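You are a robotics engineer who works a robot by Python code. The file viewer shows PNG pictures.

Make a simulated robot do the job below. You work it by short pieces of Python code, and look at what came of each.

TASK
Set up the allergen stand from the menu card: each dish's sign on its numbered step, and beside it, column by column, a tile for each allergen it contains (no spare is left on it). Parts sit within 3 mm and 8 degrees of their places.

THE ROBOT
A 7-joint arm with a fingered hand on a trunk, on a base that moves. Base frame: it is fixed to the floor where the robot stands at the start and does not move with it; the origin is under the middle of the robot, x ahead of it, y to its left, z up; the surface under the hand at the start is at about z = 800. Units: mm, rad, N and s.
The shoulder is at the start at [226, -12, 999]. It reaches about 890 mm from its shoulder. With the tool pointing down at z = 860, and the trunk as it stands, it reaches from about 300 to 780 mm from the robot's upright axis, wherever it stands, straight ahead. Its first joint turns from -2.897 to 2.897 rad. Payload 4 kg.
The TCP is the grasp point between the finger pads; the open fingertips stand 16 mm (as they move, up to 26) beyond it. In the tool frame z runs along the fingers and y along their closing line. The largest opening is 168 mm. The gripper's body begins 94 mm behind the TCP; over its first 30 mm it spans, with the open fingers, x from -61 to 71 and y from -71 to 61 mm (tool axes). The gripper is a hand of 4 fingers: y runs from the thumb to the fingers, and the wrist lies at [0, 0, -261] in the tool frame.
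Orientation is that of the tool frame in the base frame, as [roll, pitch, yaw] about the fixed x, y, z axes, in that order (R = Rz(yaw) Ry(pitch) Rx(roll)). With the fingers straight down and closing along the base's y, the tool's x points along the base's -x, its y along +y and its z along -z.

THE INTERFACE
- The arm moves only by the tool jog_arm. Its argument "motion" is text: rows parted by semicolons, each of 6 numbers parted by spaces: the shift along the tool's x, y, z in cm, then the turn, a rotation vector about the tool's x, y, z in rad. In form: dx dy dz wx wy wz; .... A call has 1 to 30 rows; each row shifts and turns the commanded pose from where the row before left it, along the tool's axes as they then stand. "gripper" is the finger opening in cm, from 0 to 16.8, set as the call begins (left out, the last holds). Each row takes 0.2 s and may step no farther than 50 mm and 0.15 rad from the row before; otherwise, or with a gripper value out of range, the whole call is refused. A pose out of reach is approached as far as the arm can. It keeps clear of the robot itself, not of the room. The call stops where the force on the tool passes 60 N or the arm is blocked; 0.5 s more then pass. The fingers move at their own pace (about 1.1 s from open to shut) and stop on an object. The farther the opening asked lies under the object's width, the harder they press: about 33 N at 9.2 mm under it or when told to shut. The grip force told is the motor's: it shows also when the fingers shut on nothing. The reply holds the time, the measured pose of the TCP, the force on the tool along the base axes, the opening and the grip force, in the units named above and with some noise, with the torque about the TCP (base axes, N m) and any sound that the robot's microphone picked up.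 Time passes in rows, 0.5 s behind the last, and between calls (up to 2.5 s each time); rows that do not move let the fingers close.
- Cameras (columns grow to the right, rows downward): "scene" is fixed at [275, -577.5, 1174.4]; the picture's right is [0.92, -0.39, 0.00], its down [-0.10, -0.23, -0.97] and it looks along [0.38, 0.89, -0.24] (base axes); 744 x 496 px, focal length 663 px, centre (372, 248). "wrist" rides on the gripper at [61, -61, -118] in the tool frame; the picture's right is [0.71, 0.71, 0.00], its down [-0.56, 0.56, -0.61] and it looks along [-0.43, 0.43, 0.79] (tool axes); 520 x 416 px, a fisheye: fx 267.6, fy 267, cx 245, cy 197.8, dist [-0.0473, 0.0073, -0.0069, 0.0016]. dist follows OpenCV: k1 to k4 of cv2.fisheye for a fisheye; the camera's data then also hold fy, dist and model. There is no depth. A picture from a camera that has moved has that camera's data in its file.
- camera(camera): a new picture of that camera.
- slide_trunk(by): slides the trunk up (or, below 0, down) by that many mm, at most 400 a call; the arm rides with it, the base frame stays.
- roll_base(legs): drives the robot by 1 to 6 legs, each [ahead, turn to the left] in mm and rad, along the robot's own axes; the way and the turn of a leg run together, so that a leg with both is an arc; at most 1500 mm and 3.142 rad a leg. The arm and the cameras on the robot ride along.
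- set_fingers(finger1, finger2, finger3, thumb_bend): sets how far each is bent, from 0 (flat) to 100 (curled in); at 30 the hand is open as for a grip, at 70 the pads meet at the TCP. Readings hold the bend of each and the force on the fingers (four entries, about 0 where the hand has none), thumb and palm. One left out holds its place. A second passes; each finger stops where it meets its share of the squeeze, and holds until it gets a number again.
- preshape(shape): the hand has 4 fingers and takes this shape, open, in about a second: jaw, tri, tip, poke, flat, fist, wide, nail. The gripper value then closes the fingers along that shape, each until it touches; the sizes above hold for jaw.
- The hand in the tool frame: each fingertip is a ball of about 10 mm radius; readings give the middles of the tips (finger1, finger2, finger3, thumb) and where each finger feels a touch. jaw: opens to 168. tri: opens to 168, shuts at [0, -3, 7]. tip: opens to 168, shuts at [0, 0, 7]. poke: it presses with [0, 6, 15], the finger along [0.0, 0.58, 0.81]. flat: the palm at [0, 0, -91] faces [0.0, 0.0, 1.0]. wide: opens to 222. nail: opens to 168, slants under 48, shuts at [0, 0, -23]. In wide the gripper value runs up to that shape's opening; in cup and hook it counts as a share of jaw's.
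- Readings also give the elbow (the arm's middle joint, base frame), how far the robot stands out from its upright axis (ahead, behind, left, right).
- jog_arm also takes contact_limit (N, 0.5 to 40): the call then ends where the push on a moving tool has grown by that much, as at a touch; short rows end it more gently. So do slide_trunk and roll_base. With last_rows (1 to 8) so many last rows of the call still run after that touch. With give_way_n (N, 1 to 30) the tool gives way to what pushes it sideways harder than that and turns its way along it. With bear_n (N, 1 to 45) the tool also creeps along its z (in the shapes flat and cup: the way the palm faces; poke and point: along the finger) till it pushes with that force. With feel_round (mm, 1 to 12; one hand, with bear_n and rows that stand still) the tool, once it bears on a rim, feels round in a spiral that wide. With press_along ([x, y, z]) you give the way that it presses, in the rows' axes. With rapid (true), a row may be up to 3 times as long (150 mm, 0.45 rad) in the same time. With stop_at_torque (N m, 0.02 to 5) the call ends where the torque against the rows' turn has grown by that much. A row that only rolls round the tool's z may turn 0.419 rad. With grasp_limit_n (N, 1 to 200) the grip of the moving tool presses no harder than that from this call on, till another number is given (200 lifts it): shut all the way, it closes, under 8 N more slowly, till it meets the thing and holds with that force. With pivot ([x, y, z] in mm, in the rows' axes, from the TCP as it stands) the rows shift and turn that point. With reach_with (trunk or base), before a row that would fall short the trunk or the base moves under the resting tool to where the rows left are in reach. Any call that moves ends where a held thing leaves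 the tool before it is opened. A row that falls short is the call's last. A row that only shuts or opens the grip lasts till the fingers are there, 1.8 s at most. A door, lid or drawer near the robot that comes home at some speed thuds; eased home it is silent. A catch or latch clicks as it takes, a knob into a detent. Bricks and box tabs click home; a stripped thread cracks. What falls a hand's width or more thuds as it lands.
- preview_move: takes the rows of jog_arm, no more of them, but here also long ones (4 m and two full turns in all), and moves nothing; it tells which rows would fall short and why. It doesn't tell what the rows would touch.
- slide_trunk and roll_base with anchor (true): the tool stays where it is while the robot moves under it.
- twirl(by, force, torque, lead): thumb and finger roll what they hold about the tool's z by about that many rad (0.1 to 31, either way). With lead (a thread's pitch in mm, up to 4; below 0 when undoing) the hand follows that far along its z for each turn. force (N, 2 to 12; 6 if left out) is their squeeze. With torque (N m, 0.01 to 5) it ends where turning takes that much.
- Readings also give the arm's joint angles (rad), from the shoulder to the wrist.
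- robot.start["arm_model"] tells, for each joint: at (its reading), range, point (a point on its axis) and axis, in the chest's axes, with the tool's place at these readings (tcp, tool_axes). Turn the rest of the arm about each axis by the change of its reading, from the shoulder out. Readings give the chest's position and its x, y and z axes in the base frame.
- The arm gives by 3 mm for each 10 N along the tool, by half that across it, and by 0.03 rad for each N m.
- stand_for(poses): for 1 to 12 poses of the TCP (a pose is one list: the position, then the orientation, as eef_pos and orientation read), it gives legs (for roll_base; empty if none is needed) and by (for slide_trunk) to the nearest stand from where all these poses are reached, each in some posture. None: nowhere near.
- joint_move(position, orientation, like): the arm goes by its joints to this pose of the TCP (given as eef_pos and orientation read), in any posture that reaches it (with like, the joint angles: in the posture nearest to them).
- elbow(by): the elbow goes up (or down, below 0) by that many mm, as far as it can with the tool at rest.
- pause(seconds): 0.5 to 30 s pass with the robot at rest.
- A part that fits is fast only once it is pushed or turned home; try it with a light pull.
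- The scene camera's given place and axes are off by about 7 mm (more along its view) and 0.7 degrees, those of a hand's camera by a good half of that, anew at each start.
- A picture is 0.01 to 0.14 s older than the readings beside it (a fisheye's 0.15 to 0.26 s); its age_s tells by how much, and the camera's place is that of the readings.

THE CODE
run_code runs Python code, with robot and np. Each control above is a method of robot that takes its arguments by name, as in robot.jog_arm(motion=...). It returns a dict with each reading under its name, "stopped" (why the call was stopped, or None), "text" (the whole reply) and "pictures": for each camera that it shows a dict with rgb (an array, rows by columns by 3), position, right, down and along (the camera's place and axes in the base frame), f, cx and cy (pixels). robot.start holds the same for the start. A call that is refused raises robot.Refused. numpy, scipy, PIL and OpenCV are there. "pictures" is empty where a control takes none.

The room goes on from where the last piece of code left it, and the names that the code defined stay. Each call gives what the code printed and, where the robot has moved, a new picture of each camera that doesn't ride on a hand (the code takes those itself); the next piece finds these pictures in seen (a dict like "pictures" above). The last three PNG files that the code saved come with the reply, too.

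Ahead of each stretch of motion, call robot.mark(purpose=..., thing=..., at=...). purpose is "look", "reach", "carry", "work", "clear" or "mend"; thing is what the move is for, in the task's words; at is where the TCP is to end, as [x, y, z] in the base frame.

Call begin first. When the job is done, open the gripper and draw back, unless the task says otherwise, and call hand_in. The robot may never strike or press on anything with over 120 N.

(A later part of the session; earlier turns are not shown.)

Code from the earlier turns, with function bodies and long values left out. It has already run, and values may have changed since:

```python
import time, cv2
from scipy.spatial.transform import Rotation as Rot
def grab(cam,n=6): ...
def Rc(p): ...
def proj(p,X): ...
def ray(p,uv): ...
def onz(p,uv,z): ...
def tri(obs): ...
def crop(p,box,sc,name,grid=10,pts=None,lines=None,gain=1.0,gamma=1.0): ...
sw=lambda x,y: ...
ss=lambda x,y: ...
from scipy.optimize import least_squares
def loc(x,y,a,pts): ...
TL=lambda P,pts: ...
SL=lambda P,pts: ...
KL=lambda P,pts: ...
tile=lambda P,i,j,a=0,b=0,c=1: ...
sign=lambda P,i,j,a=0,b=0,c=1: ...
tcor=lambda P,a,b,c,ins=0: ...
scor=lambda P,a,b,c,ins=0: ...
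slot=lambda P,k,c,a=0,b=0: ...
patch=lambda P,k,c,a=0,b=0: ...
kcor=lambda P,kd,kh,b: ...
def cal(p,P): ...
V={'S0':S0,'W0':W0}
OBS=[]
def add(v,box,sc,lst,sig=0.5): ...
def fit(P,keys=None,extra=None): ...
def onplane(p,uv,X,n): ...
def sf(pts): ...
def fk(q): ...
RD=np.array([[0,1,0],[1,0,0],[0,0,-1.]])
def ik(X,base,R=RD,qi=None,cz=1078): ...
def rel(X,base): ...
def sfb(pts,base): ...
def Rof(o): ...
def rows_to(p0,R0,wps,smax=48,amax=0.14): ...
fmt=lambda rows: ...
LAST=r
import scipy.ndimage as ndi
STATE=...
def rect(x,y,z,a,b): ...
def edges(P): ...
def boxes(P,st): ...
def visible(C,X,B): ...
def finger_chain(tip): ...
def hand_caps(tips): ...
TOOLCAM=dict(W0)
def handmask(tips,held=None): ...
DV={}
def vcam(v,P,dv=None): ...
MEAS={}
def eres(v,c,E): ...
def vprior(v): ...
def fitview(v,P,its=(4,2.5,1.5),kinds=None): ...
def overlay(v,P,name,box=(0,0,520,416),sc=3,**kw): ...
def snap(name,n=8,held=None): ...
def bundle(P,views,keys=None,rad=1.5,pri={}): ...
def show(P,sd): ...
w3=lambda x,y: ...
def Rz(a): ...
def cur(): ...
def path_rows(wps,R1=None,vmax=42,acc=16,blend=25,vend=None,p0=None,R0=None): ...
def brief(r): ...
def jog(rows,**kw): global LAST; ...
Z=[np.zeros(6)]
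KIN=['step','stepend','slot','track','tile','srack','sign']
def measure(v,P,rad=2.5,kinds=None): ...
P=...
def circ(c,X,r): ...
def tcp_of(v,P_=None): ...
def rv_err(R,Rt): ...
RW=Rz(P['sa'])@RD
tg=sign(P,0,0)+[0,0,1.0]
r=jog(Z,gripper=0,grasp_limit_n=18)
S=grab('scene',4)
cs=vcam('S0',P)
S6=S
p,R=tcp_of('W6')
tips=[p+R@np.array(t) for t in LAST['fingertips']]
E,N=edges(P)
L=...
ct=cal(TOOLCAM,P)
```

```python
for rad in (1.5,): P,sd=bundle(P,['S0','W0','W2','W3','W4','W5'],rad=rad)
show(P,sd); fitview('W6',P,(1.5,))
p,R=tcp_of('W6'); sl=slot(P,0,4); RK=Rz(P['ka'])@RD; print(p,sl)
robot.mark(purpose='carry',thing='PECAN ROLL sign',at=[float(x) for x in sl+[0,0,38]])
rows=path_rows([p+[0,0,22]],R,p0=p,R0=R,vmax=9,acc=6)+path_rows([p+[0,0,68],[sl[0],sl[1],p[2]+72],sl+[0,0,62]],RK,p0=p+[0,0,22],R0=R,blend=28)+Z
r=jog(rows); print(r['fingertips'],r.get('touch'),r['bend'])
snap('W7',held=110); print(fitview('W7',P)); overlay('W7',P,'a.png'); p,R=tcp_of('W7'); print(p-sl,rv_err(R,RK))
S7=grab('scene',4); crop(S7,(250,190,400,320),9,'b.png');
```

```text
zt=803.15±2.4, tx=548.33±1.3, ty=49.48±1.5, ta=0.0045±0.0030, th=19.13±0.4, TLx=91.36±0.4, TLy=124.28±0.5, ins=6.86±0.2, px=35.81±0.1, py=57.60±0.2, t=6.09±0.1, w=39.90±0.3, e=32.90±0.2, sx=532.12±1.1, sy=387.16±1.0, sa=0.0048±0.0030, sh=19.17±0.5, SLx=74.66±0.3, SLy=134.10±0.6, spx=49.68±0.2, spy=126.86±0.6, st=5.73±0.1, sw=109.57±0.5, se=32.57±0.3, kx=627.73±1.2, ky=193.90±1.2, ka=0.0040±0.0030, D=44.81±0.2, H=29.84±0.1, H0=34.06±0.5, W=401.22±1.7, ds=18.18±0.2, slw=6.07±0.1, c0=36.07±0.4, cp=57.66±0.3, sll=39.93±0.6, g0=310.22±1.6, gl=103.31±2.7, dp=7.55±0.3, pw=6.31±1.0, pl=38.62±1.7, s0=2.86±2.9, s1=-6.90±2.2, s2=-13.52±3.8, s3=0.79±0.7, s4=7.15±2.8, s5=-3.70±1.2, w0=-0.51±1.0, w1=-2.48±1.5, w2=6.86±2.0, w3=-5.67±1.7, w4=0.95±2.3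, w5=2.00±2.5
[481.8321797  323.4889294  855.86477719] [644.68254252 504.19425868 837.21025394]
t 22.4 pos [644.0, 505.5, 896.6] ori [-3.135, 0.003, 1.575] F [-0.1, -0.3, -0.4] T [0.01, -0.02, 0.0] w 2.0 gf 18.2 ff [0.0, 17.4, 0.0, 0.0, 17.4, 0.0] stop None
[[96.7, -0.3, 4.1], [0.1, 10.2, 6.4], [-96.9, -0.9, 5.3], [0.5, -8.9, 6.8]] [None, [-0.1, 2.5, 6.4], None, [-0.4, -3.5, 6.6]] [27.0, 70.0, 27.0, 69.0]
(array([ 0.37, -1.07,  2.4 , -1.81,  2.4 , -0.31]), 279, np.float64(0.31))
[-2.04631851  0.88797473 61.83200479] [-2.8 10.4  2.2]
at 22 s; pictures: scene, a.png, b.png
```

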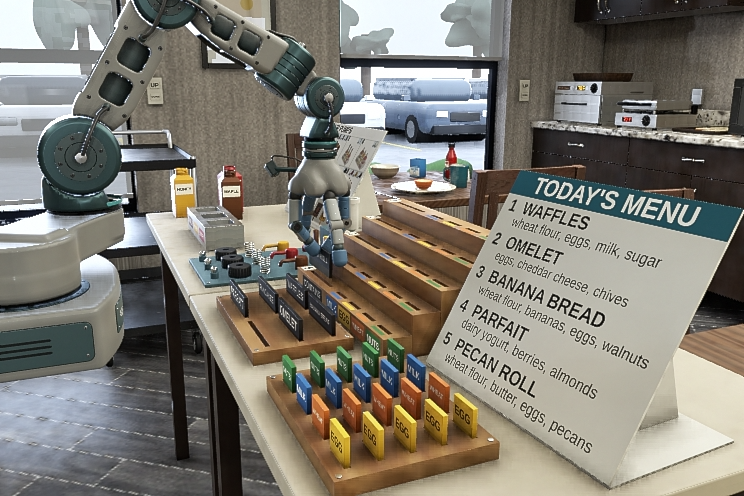

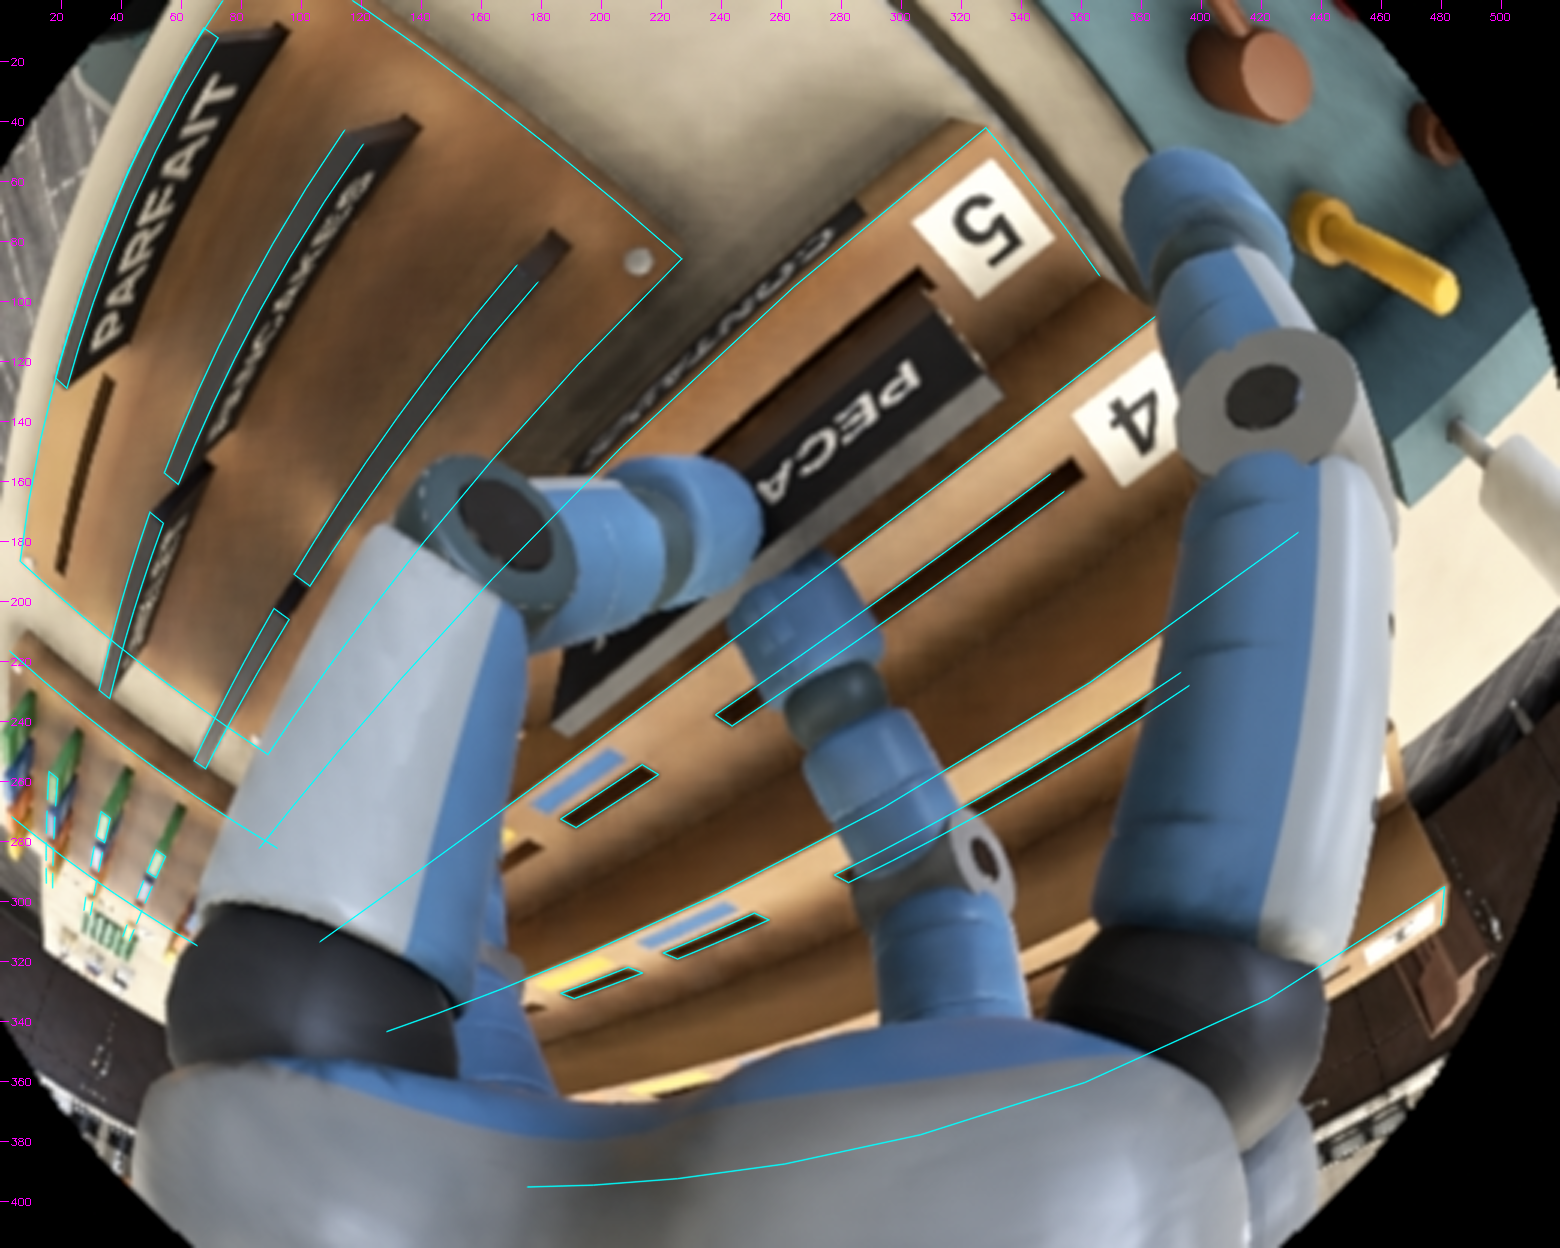

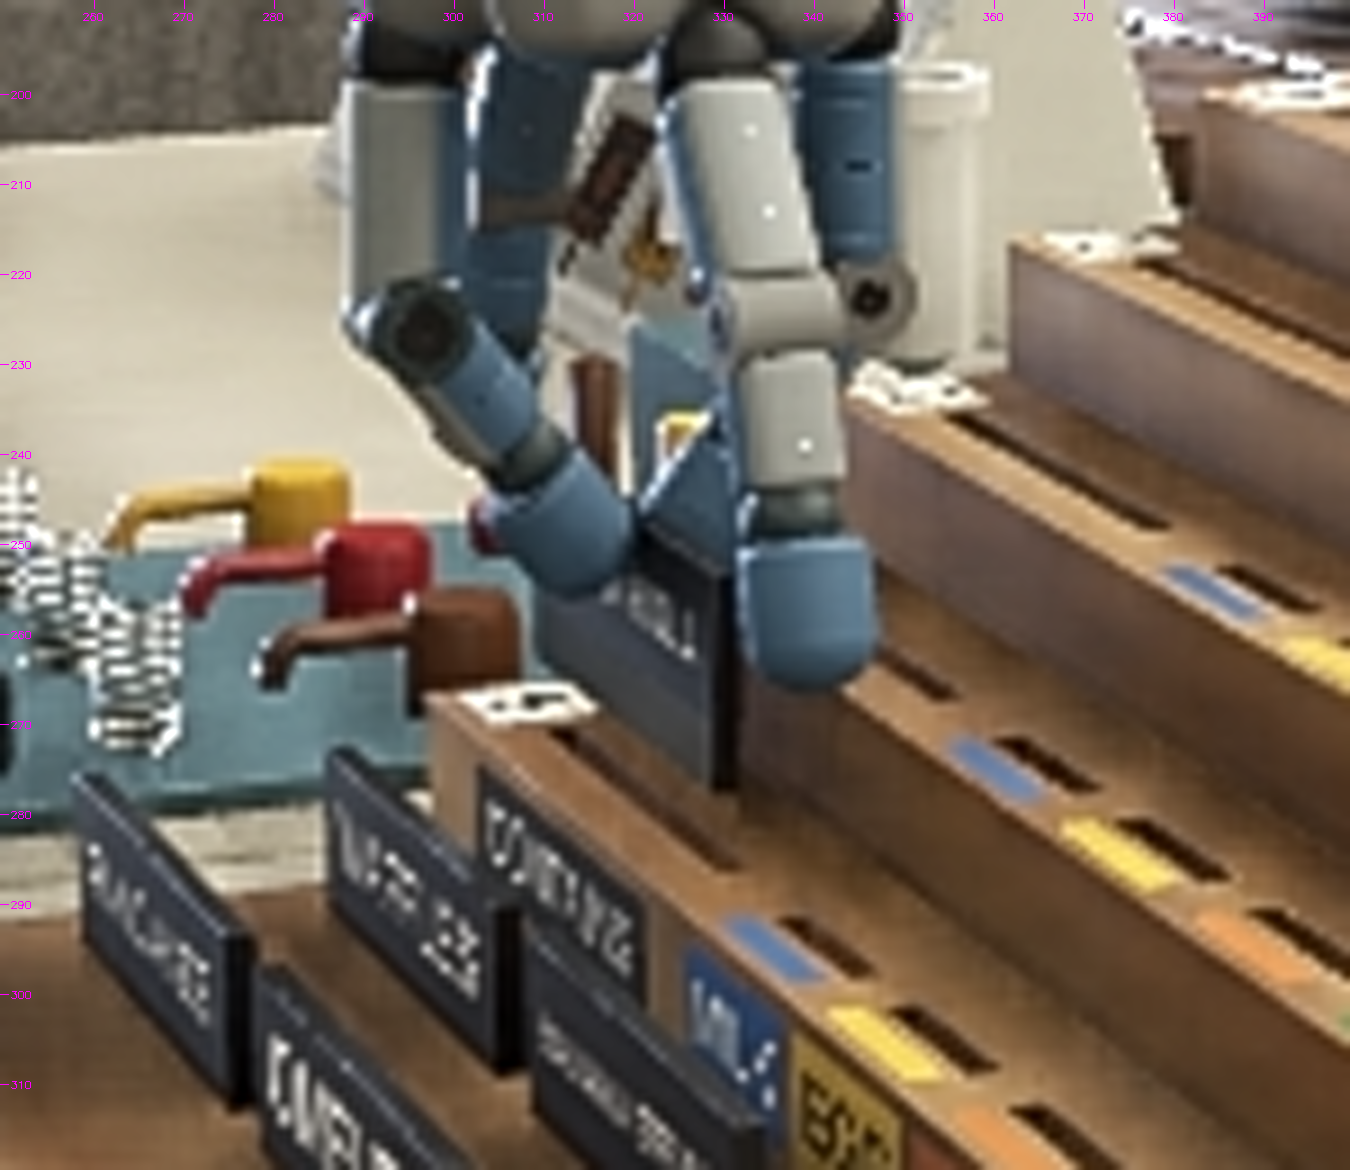

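```python
OBS=[o for o in OBS if not(o[1] is slot and o[2][1]==4) and o[1] is not patch]
P['g0']=314.3; P['gl']=111
for rad in (2.5,1.5,1.5): P,sd=bundle(P,['S0','W0','W2','W3','W4','W5','W7'],rad=rad)
show(P,sd); print({v:np.round(DV[v],1) for v in DV})
p,R=tcp_of('W7'); sl=slot(P,0,4); RK=Rz(P['ka'])@RD; print(p-sl,rv_err(R,RK))
crop(V['W7'],(225,75,345,195),11,'a.png',gamma=.6);
crop(V['W7'],(160,160,260,260),11,'b.png',gamma=.6);
overlay('W7',P,'c.png',box=(160,30,400,330),sc=4.5);
```

```text
zt=802.61±2.3, tx=548.37±1.2, ty=48.96±1.3, ta=0.0048±0.0027, th=19.14±0.4, TLx=91.52±0.3, TLy=124.60±0.4, ins=6.89±0.2, px=35.87±0.1, py=57.75±0.2, t=6.10±0.1, w=40.01±0.3, e=32.94±0.2, sx=532.00±1.0, sy=387.39±0.9, sa=0.0050±0.0026, sh=19.18±0.4, SLx=74.79±0.3, SLy=134.37±0.5, spx=49.75±0.2, spy=127.16±0.5, st=5.82±0.1, sw=109.83±0.4, se=32.72±0.2, kx=627.97±1.1, ky=193.81±1.1, ka=0.0040±0.0026, D=44.87±0.2, H=29.95±0.1, H0=33.97±0.4, W=403.37±1.3, ds=18.14±0.1, slw=6.20±0.1, c0=36.13±0.5, cp=57.74±0.2, sll=40.11±0.4, g0=313.95±1.1, gl=110.42±0.8, dp=7.55±100.0, pw=6.31±100.0, pl=38.62±100.0, s0=3.67±2.6, s1=-6.25±2.2, s2=-15.24±3.1, s3=1.21±0.7, s4=6.43±2.5, s5=-3.60±1.1, w0=-0.49±0.9, w1=-2.24±1.5, w2=6.33±2.0, w3=-5.24±1.5, w4=0.75±2.0, w5=1.53±2.2
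{'W0': array([ 1.5,  1. , -1.2, -0.5,  3.5, -0.5]), 'W2': array([ 0.1,  0.1,  0. ,  0.8,  0.4, -1.6]), 'S0': array([ 0., -0.,  0., -0., -0., -0.]), 'W3': array([ 0.7,  0.2, -1. ,  0.6, -0. , -0.1]), 'W4': array([-1.8, -0.2,  0.2, -2.9, -3.2,  0.8]), 'W5': array([ 0.6,  0.2, -0.3, -0.6, -0. ,  0.9]), 'W6': array([ 0.6,  0.5,  0.2, -5.8,  0.9,  0.3]), 'W7': array([ 0.3, -0.1,  1.7, -2. ,  1.3, -0.2])}
[-2.19741049 -1.81719607 61.82859592] [-3.   9.3  2.3]
at 22 s; pictures: a.png, b.png, c.png
```

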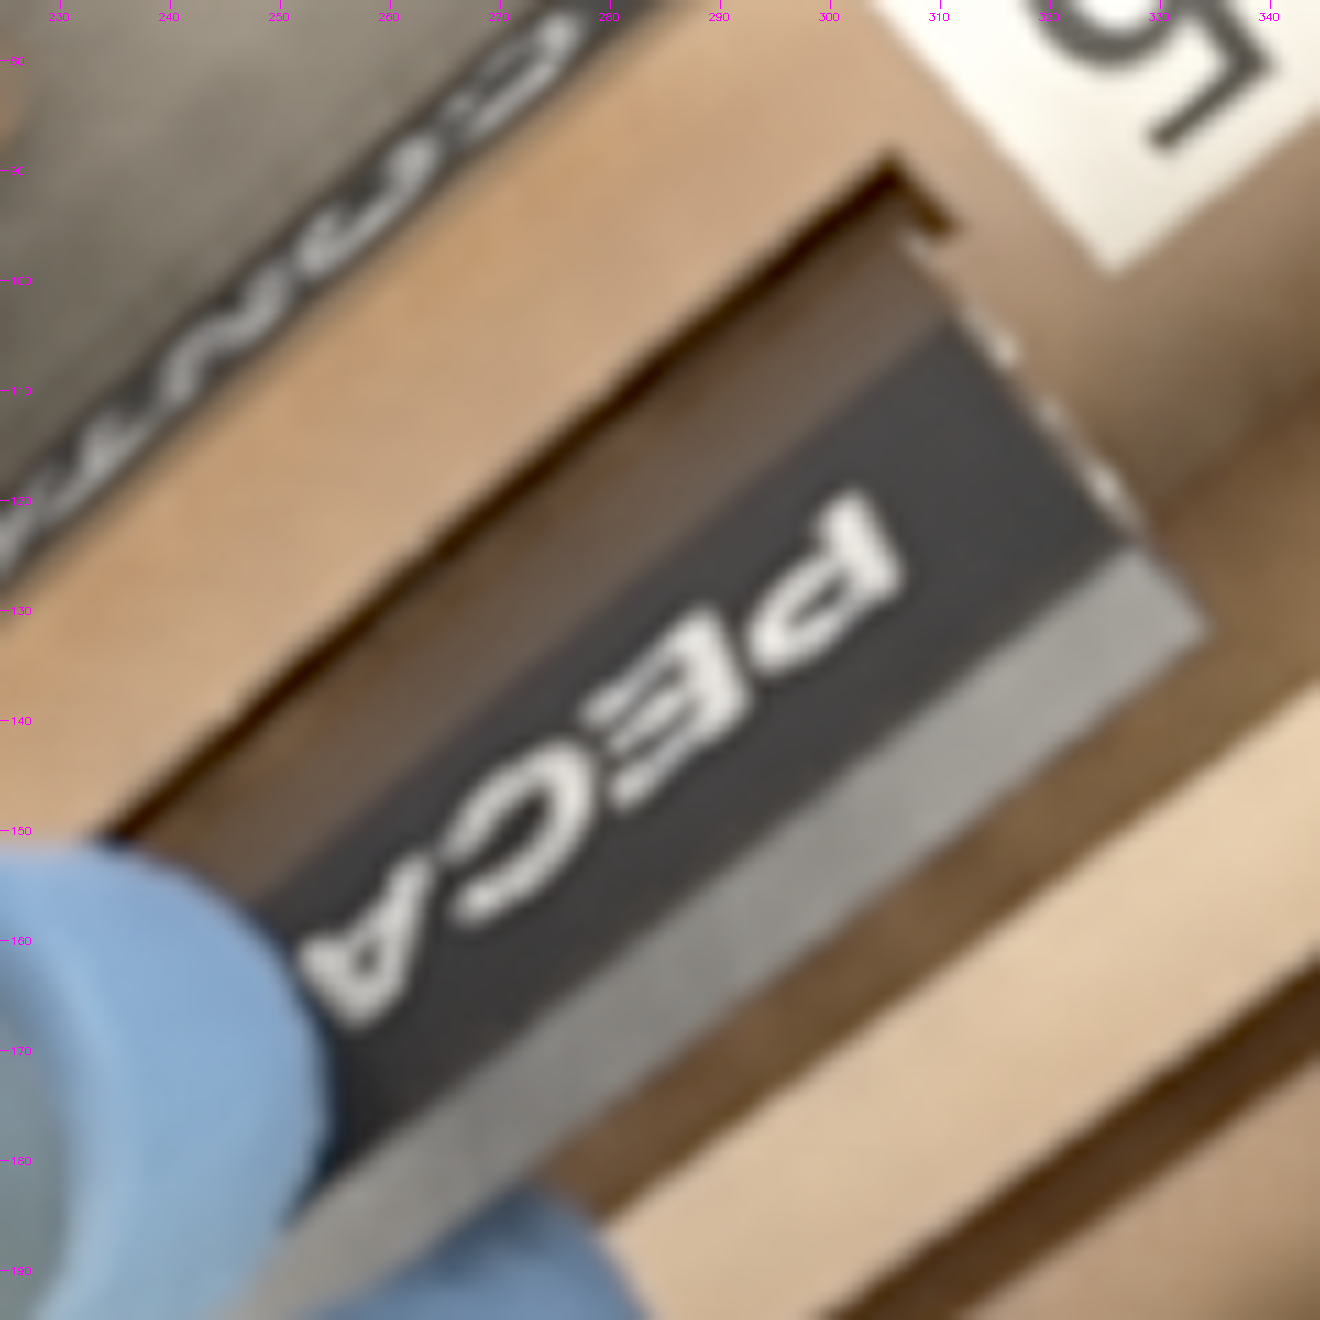

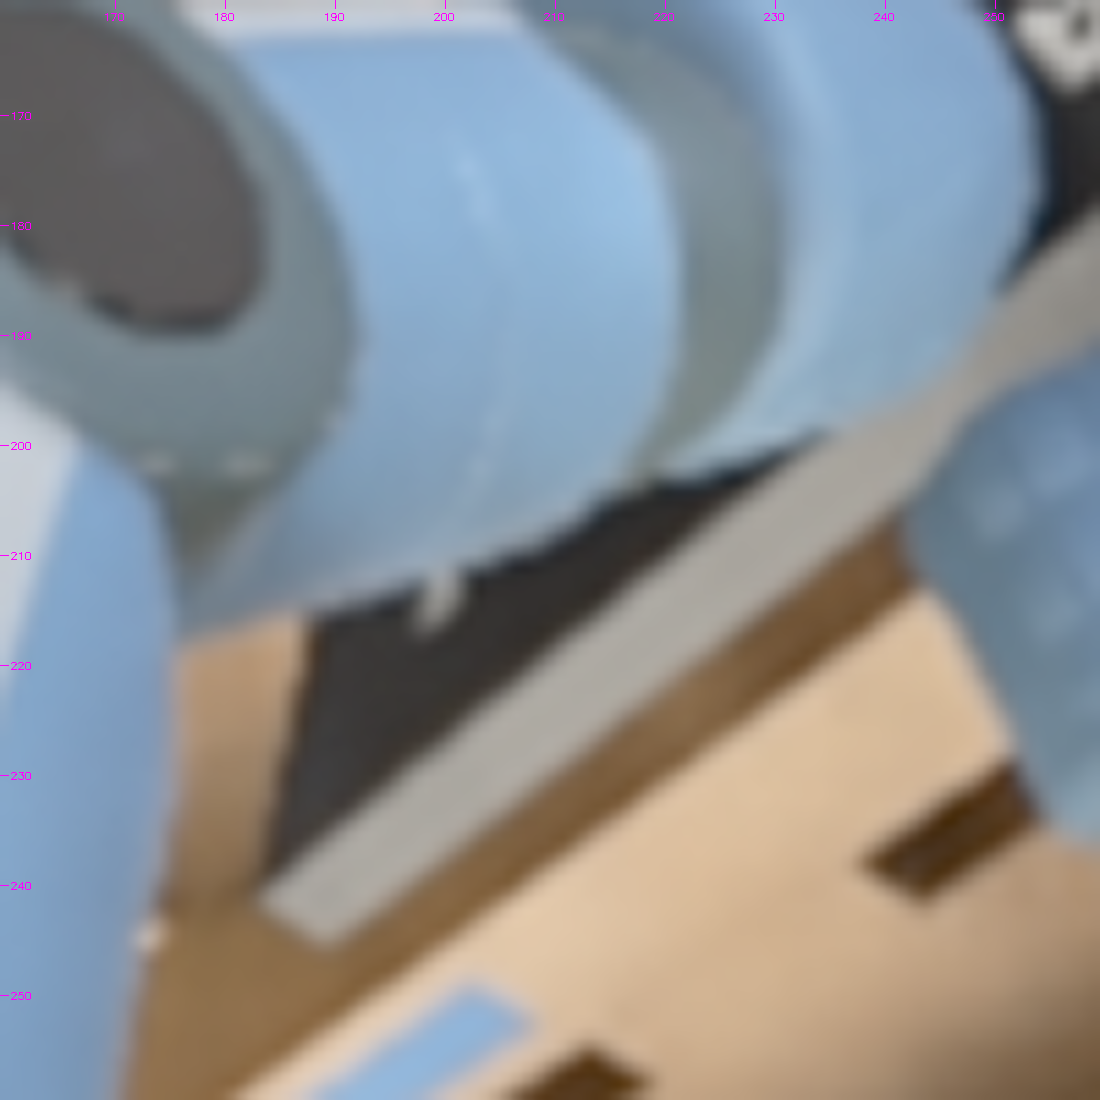

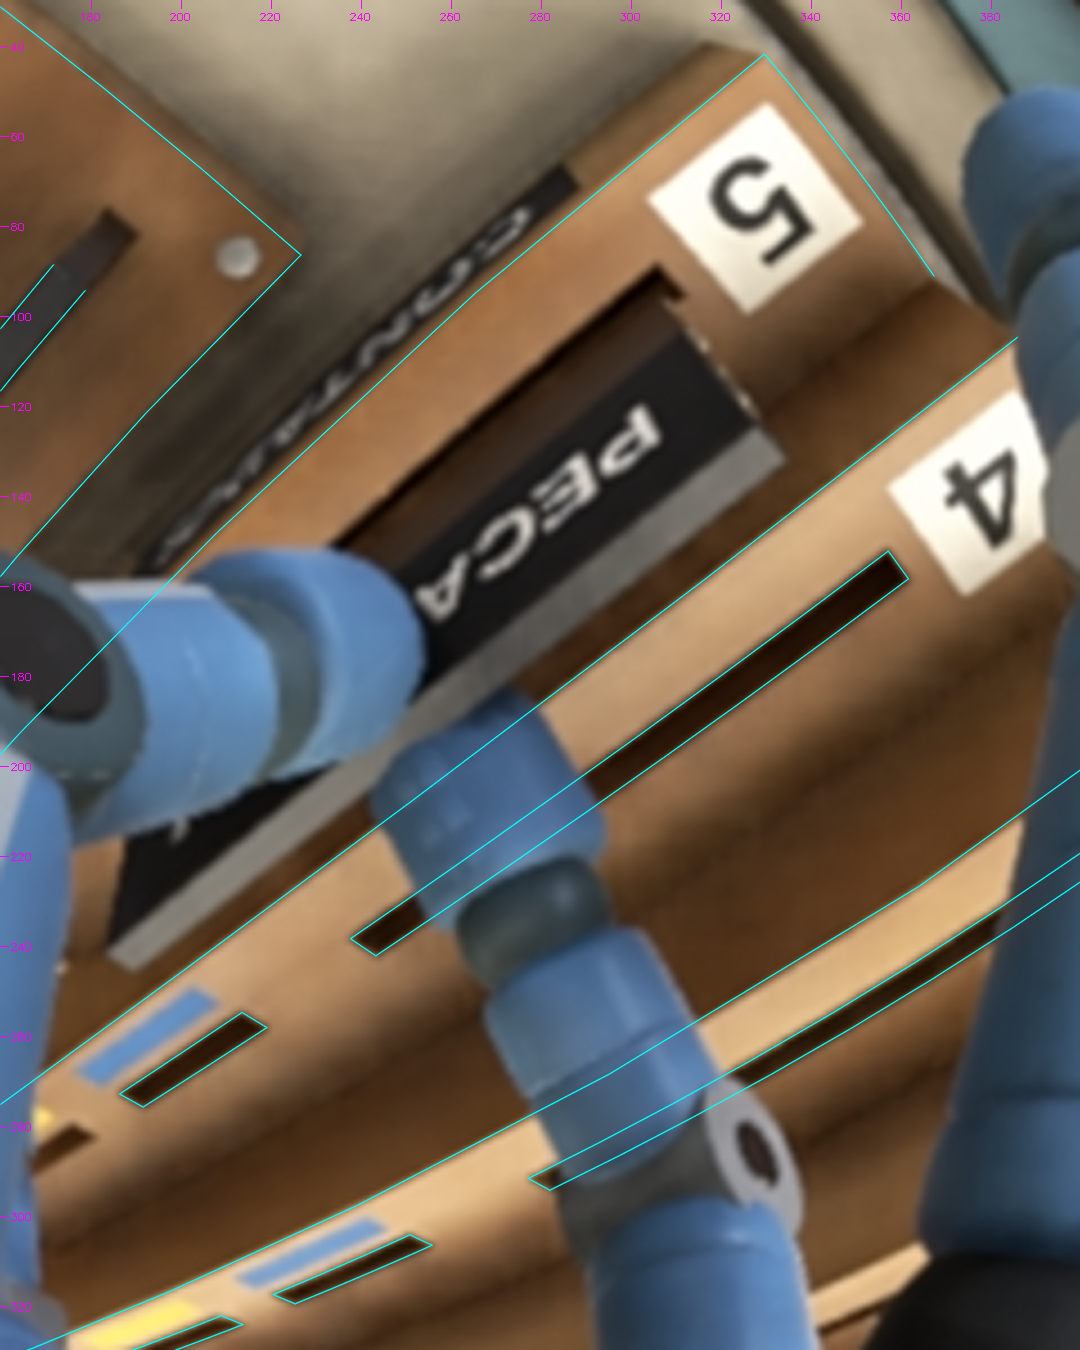

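```python
GAM=2.2
def edge_search(p,uv,tg,nr,rad,thr=7):
    ts=np.arange(-rad-1,rad+1.01,.25); G=uv[:,None,None]+ts[None,:,None,None]*nr[:,None,None]+np.array([-1,0,1.])[None,None,:,None]*tg[:,None,None]
    if p.get('splg')!=GAM: p['spl']=[ndi.spline_filter((p['rgb'][...,k].astype(float)/255)**GAM) for k in range(3)]; p['splg']=GAM
    pr=np.stack([ndi.map_coordinates(p['spl'][k],[G[...,1],G[...,0]],prefilter=False,mode='nearest').mean(2) for k in range(3)],-1)
    mu=np.maximum(pr.mean((1,2)),.004); k=255/GAM*mu**(1/GAM-1)
    g=np.linalg.norm(pr[:,4:]-pr[:,:-4],axis=2)*k[:,None]; tt=ts[2:-2]
    pk=(g[:,1:-1]>=g[:,2:])&(g[:,1:-1]>g[:,:-2]); sc=np.where(pk,g[:,1:-1]*np.exp(-.5*(tt[1:-1]/(rad*.7))**2),0); j=sc.argmax(1)+1; a=np.arange(len(j))
    off=tt[j]+.25*.5*(g[a,j-1]-g[a,j+1])/np.minimum(g[a,j-1]-2*g[a,j]+g[a,j+1],-1e-6)
    return off,(sc.max(1)>0)&(g[a,j]>thr),np.clip(g[a,j]/30,.3,1)
def measure(v,P,rad=2.5,kinds=None):
    kinds=kinds or KIN
    p=V[v]; c=vcam(v,P); E,N=edges(P); st=p['state']; ei=[];sv=[]
    for n,(e,nm) in enumerate(zip(E,N)):
        if nm[0] not in kinds: continue
        if nm[0]=='tile' and nm[1:] not in st['tiles']: continue
        if nm[0]=='sign' and nm[1:] not in st['signs']: continue
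        if nm[0]=='slot' and nm[1:] in st['placed']: continue
        if ((e-c['position'])@c['along']).max()<10: continue
        uv=proj(c,e); L=np.linalg.norm(uv[1]-uv[0])
        if L<3.5: continue
        m=int(min(24 if nm[0]=='step' else 12,max(1,(L-4)//4)))
        for s in ([.5] if m==1 else np.linspace(3/L+.02,1-3/L-.02,m)): ei.append(n); sv.append(s)
    ei=np.array(ei); sv=np.array(sv); X=E[ei,0]*(1-sv[:,None])+E[ei,1]*sv[:,None]
    dE=E[ei,1]-E[ei,0]; dE/=np.linalg.norm(dE,axis=1)[:,None]
    uv=proj(c,X); tg=proj(c,X+dE*.5)-uv; tg/=np.linalg.norm(tg,axis=1)[:,None]; nr=np.c_[-tg[:,1],tg[:,0]]
    Hh,Ww=p['rgb'].shape[:2]; B=boxes(P,st)
    ok=(uv[:,0]>6)&(uv[:,0]<Ww-7)&(uv[:,1]>6)&(uv[:,1]<Hh-7)&visible(c['position'],X,B)
    if 'mask' in p: ok&=~p['mask'][np.clip(uv[:,1].astype(int),0,Hh-1),np.clip(uv[:,0].astype(int),0,Ww-1)]
    ei,sv,uv,tg,nr=[a[ok] for a in (ei,sv,uv,tg,nr)]
    off,good,w=edge_search(p,uv,tg,nr,rad,9)
    w=w*np.array([.5 if N[i][0] in('tile','sign') else 1 for i in ei])
    MEAS[v]=dict(ei=ei[good],s=sv[good],m=(uv+off[:,None]*nr)[good],n=nr[good],w=w[good]); return good.sum()
VIEWS=['S0','W0','W2','W3','W4','W5','W7']
for rad in (1.5,1.5): P,sd=bundle(P,VIEWS,rad=rad)
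show(P,sd); E,N=edges(P); print({v:round(1.48*np.median(np.abs(eres(v,vcam(v,P),E))),2) for v in VIEWS})
# held part: x=(tx,ty,tz of top centre in tool frame, rotvec mrad)
def hpts(x,pts): return np.array(pts,float)@Rot.from_rotvec(np.array(x[3:6])/1000).as_matrix().T+x[:3]
def fitheld(v,L,x0,h,hl=None,pri=(3,1.5,3,30,30,20),freeh=False,name=None,rads=(3,2,1.2),box=(165,75,345,255)):
    p=V[v]; ct=cal(TOOLCAM,P); a=L/2; t=3.0
    def segs(h): return [((-a,-t,0),(a,-t,0)),((-a,t,0),(a,t,0)),((a,-t,0),(a,t,0)),((-a,-t,0),(-a,t,0)),((-a,-t,0),(-a,-t,h)),((a,-t,0),(a,-t,h)),((-a,-t,h),(a,-t,h))]
    x=np.r_[x0,h].astype(float); fm=fingmask(p)
    for rad in rads:
        Sg=np.array(segs(x[6]),float); ei=[];sv=[]
        for n,e in enumerate(Sg):
            uv=proj(ct,hpts(x,e)); Lp=np.linalg.norm(uv[1]-uv[0]); m=int(max(1,(Lp-4)//2))
            for s in ([.5] if m==1 else np.linspace(2.7/Lp,1-2.7/Lp,m)): ei.append(n); sv.append(s)
        ei=np.array(ei); sv=np.array(sv)[:,None]
        pt=lambda x,ei,sv:(lambda Sg:proj(ct,hpts(x,Sg[ei,0]*(1-sv)+Sg[ei,1]*sv)))(np.array(segs(x[6]),float))
        uv=pt(x,ei,sv); tg=pt(x,ei,sv+.01)-uv; tg/=np.linalg.norm(tg,axis=1)[:,None]; nr=np.c_[-tg[:,1],tg[:,0]]
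        off,good,w=edge_search(p,uv,tg,nr,rad,4); good&=~fm[uv[:,1].round().astype(int),uv[:,0].round().astype(int)]
        if L>100: w=w*np.where(ei==5,.3,1)
        ei,sv,m,nr,w=ei[good],sv[good],(uv+off[:,None]*nr)[good],nr[good],w[good]
        f=lambda y:np.r_[((pt(y,ei,sv)-m)*nr).sum(1)*w/.4,(y[:6]-x0)/np.array(pri),(y[6]-h)/(3 if freeh else .01)]
        o=least_squares(f,x,loss='soft_l1',f_scale=.7,x_scale=[1,1,1,10,10,10,1]); x=o.x
    Cv=np.linalg.inv(o.jac.T@o.jac); rr=((pt(x,ei,sv)-m)*nr).sum(1)
    if name: crop(p,box,7,name,grid=20,gamma=.7,lines=[proj(ct,hpts(x,np.linspace(*e,8))) for e in np.array(segs(x[6]),float)],pts=m)
    return x,np.sqrt(np.diag(Cv)),[(int((ei==n).sum()),round(float(rr[ei==n].mean()),2)) for n in range(7) if (ei==n).any()]
def fingmask(p):
    m=np.zeros((416,520),np.uint8)
    cv2.fillPoly(m,[np.array([(130,150),(235,149),(249,156),(257,170),(256,184),(247,200),(215,210),(175,222),(130,222)]),np.array([(238,204),(248,191),(262,184),(273,179),(282,186),(298,212),(275,245),(250,240)])],1)
    return m>0
x,s,info=fitheld('W7',110,np.array([0,0.5,0,0,0,0.]),46,freeh=True,name='a.png'); print(np.round(x,2),np.round(s,2),info)
```

```text
zt=802.70±2.3, tx=548.59±1.2, ty=48.75±1.3, ta=0.0050±0.0027, th=19.18±0.4, TLx=91.51±0.3, TLy=124.55±0.4, ins=6.84±0.2, px=35.93±0.1, py=57.73±0.2, t=5.61±0.2, w=39.94±0.3, e=32.94±0.2, sx=532.32±1.0, sy=387.60±0.9, sa=0.0054±0.0027, sh=18.98±0.5, SLx=74.58±0.3, SLy=134.58±0.5, spx=49.79±0.2, spy=127.25±0.6, st=5.62±0.2, sw=109.89±0.6, se=32.96±0.3, kx=628.89±1.1, ky=194.14±1.1, ka=0.0046±0.0026, D=44.84±0.2, H=30.00±0.1, H0=33.91±0.5, W=402.80±1.3, ds=17.57±0.1, slw=7.80±0.1, c0=35.83±0.4, cp=57.77±0.2, sll=41.36±0.4, g0=313.71±1.1, gl=111.31±0.8, dp=7.55±100.0, pw=6.31±100.0, pl=38.62±100.0, s0=3.76±2.6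, s1=-6.35±2.2, s2=-15.42±3.2, s3=1.26±0.7, s4=6.61±2.5, s5=-4.21±1.2, w0=-0.28±1.0, w1=-2.30±1.5, w2=6.37±2.0, w3=-5.82±1.6, w4=0.62±2.1, w5=1.32±2.3
{'S0': np.float64(0.17), 'W0': np.float64(0.22), 'W2': np.float64(0.13), 'W3': np.float64(0.21), 'W4': np.float64(0.3), 'W5': np.float64(0.34), 'W7': np.float64(0.23)}
[ -0.31   3.1    2.12 228.23  -4.21  -1.32  33.66] [ 0.17  0.41  0.75 11.91 11.18  7.88  0.85] [(70, -0.02), (67, 0.02), (2, -0.38), (1, 1.46), (8, 0.19), (17, -0.39), (38, -0.01)]
at 22 s; pictures: a.png
```

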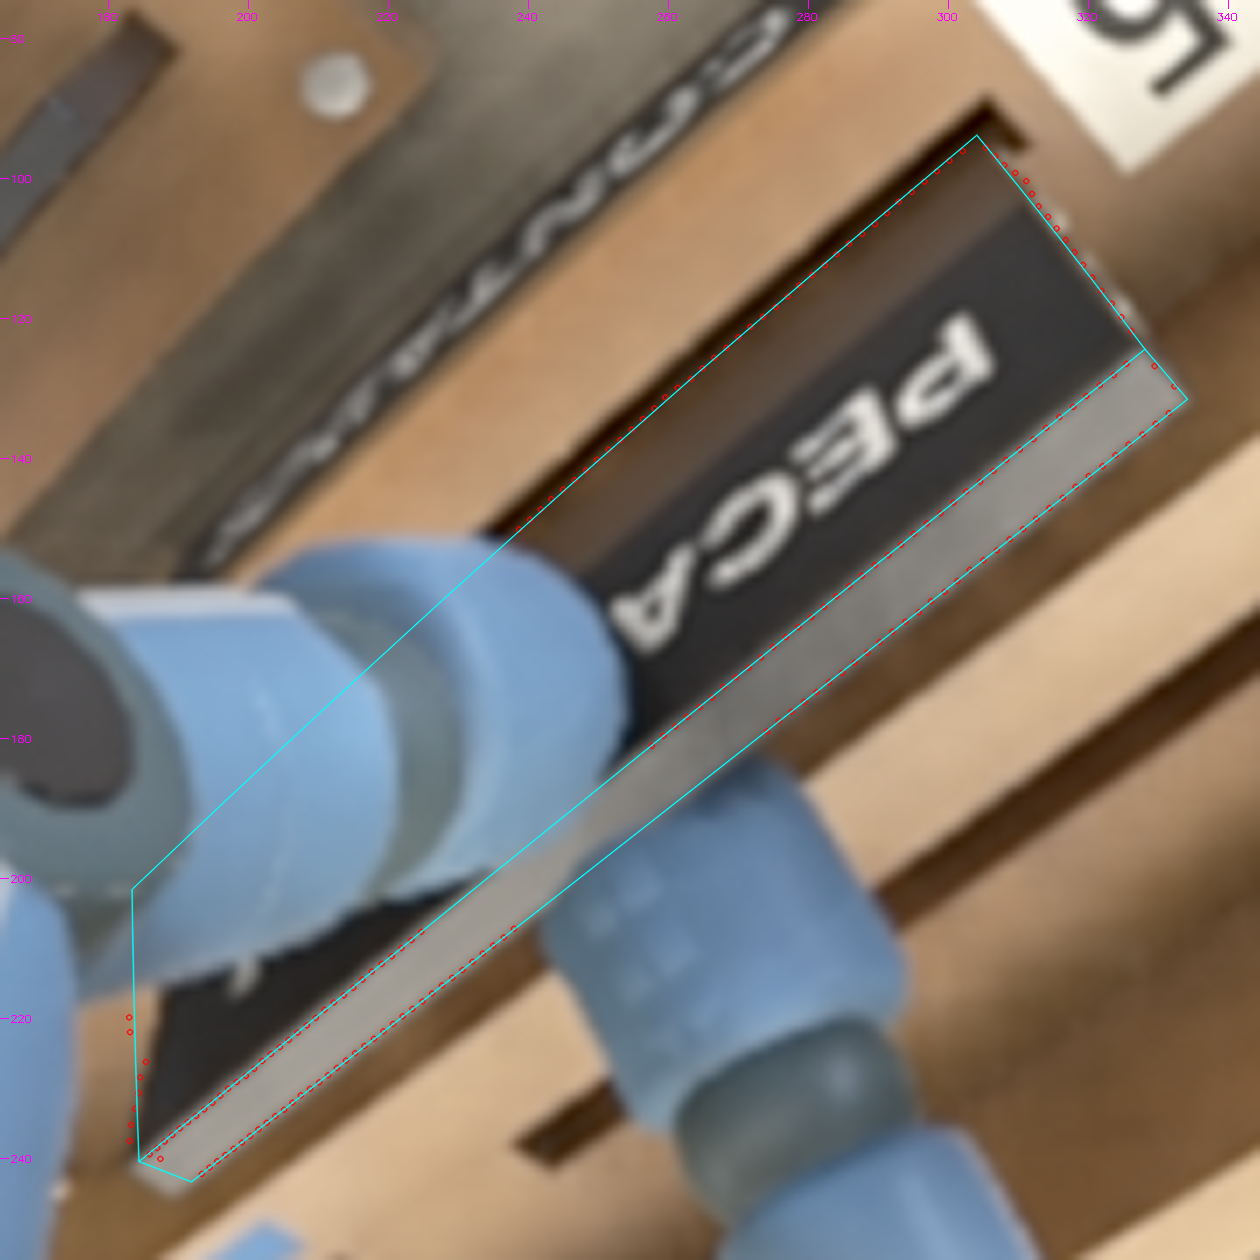

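```python
cs=vcam('S0',P); sl=slot(P,0,4)
s9=lambda x,y:(250+(x+.5)/9-.5,190+(y+.5)/9-.5)
for uv in [(713,568),(735,565),(713,793),(735,790)]: print(np.round(onplane(cs,s9(*uv),sl+[0,-57,0],np.array([0,1,0]))-sl,1))
def fitheld(v,L,x0,h,pri=(3,1.5,3,30,30,20),freeh=False,name=None,rads=(3,2,1.2),box=(165,75,345,255),ta=5.6):
    p=V[v]; ct=cal(TOOLCAM,P); a=L/2; t=3.0
    def segs(x): h=x[6]; u=x[7]/2; return np.array([((-a,-u,0),(a,-u,0)),((-a,u,0),(a,u,0)),((a,-u,0),(a,u,0)),((-a,-u,0),(-a,u,0)),((-a,-t,0),(-a,-t,h)),((a,-t,0),(a,-t,h)),((-a,-t,h),(a,-t,h))],float)
    x=np.r_[x0,h,ta].astype(float); fm=fingmask(p)
    pt=lambda x,ei,sv:(lambda Sg:proj(ct,hpts(x,Sg[ei,0]*(1-sv)+Sg[ei,1]*sv)))(segs(x))
    for rad in rads:
        ei=[];sv=[]
        for n,e in enumerate(segs(x)):
            uv=proj(ct,hpts(x,e)); Lp=np.linalg.norm(uv[1]-uv[0]); m=int(max(1,(Lp-4)//(2 if Lp>20 else 1)))
            for s in ([.5] if m==1 else np.linspace(2.7/Lp,1-2.7/Lp,m)): ei.append(n); sv.append(s)
        ei=np.array(ei); sv=np.array(sv)[:,None]
        uv=pt(x,ei,sv); tg=pt(x,ei,sv+.01)-uv; tg/=np.linalg.norm(tg,axis=1)[:,None]; nr=np.c_[-tg[:,1],tg[:,0]]
        off,good,w=edge_search(p,uv,tg,nr,rad,4); good&=~fm[uv[:,1].round().astype(int),uv[:,0].round().astype(int)]
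        if L>100: w=w*np.where(ei==5,.15,1)
        ei,sv,m,nr,w=ei[good],sv[good],(uv+off[:,None]*nr)[good],nr[good],w[good]
        f=lambda y:np.r_[((pt(y,ei,sv)-m)*nr).sum(1)*w/.4,(y[:6]-x0)/np.array(pri),(y[6]-h)/(3 if freeh else .01),(y[7]-ta)/.5]
        o=least_squares(f,x,loss='soft_l1',f_scale=.7,x_scale=[1,1,1,10,10,10,1,1]); x=o.x
    Cv=np.linalg.inv(o.jac.T@o.jac); rr=((pt(x,ei,sv)-m)*nr).sum(1)
    if name: crop(p,box,7,name,grid=20,gamma=.7,lines=[proj(ct,hpts(x,np.linspace(*e,8))) for e in segs(x)],pts=m)
    return x,np.sqrt(np.diag(Cv)),[(n,int((ei==n).sum()),round(float(rr[ei==n].mean()),2)) for n in range(7) if (ei==n).any()]
for h,fr in [(45,True),(45,False)]:
    x,s,info=fitheld('W7',110,np.array([0,0.5,0,0,0,0.]),h,freeh=fr,name='a.png'); print(np.round(x,2),np.round(s,2),info)
p,R=tcp_of('W7')
corn=p+hpts(x,[(-55,0,x[6]),(55,0,x[6]),(0,0,0)])@R.T; print(np.round((corn-sl)@Rz(P['ka']),2))
Lh=[proj(cs,p+hpts(x,e)@R.T) for e in [[(-55,-3,0),(-55,3,0),(-55,3,x[6]),(-55,-3,x[6]),(-55,-3,0),(55,-3,0),(55,-3,x[6]),(-55,-3,x[6])]]]+[proj(cs,e) for e,n in zip(E,N) if n==('slot',0,4)]
crop(S7,(295,230,355,295),18,'b.png',lines=Lh,gamma=.7);
```

```text
[ -4.2 -57.   62. ]
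[  0.2 -57.   62.2]
[ -4.7 -57.   17.2]
[ -0.2 -57.   17.3]
[-0.39  2.06  0.26 35.24 -6.65 -0.22 47.63  5.09] [ 0.11  0.37  0.67 13.82 10.76  6.14  1.76  0.07] [(0, 71, -0.01), (1, 68, -0.0), (2, 5, -0.04), (3, 3, 0.12), (4, 9, 0.05), (5, 17, -0.38), (6, 39, -0.0)]
[-0.36  1.87 -0.1  56.48  1.81 -5.22 45.    5.14] [0.11 0.36 0.65 4.22 9.48 5.5  0.01 0.06] [(0, 71, -0.0), (1, 68, 0.0), (2, 5, -0.03), (3, 3, -0.04), (4, 9, -0.06), (5, 17, -0.26), (6, 39, 0.01)]
[[ -2.89 -57.39  16.94]
 [ -3.66  52.61  16.83]
 [ -0.37  -2.32  61.79]]
at 22 s; pictures: a.png, b.png
```

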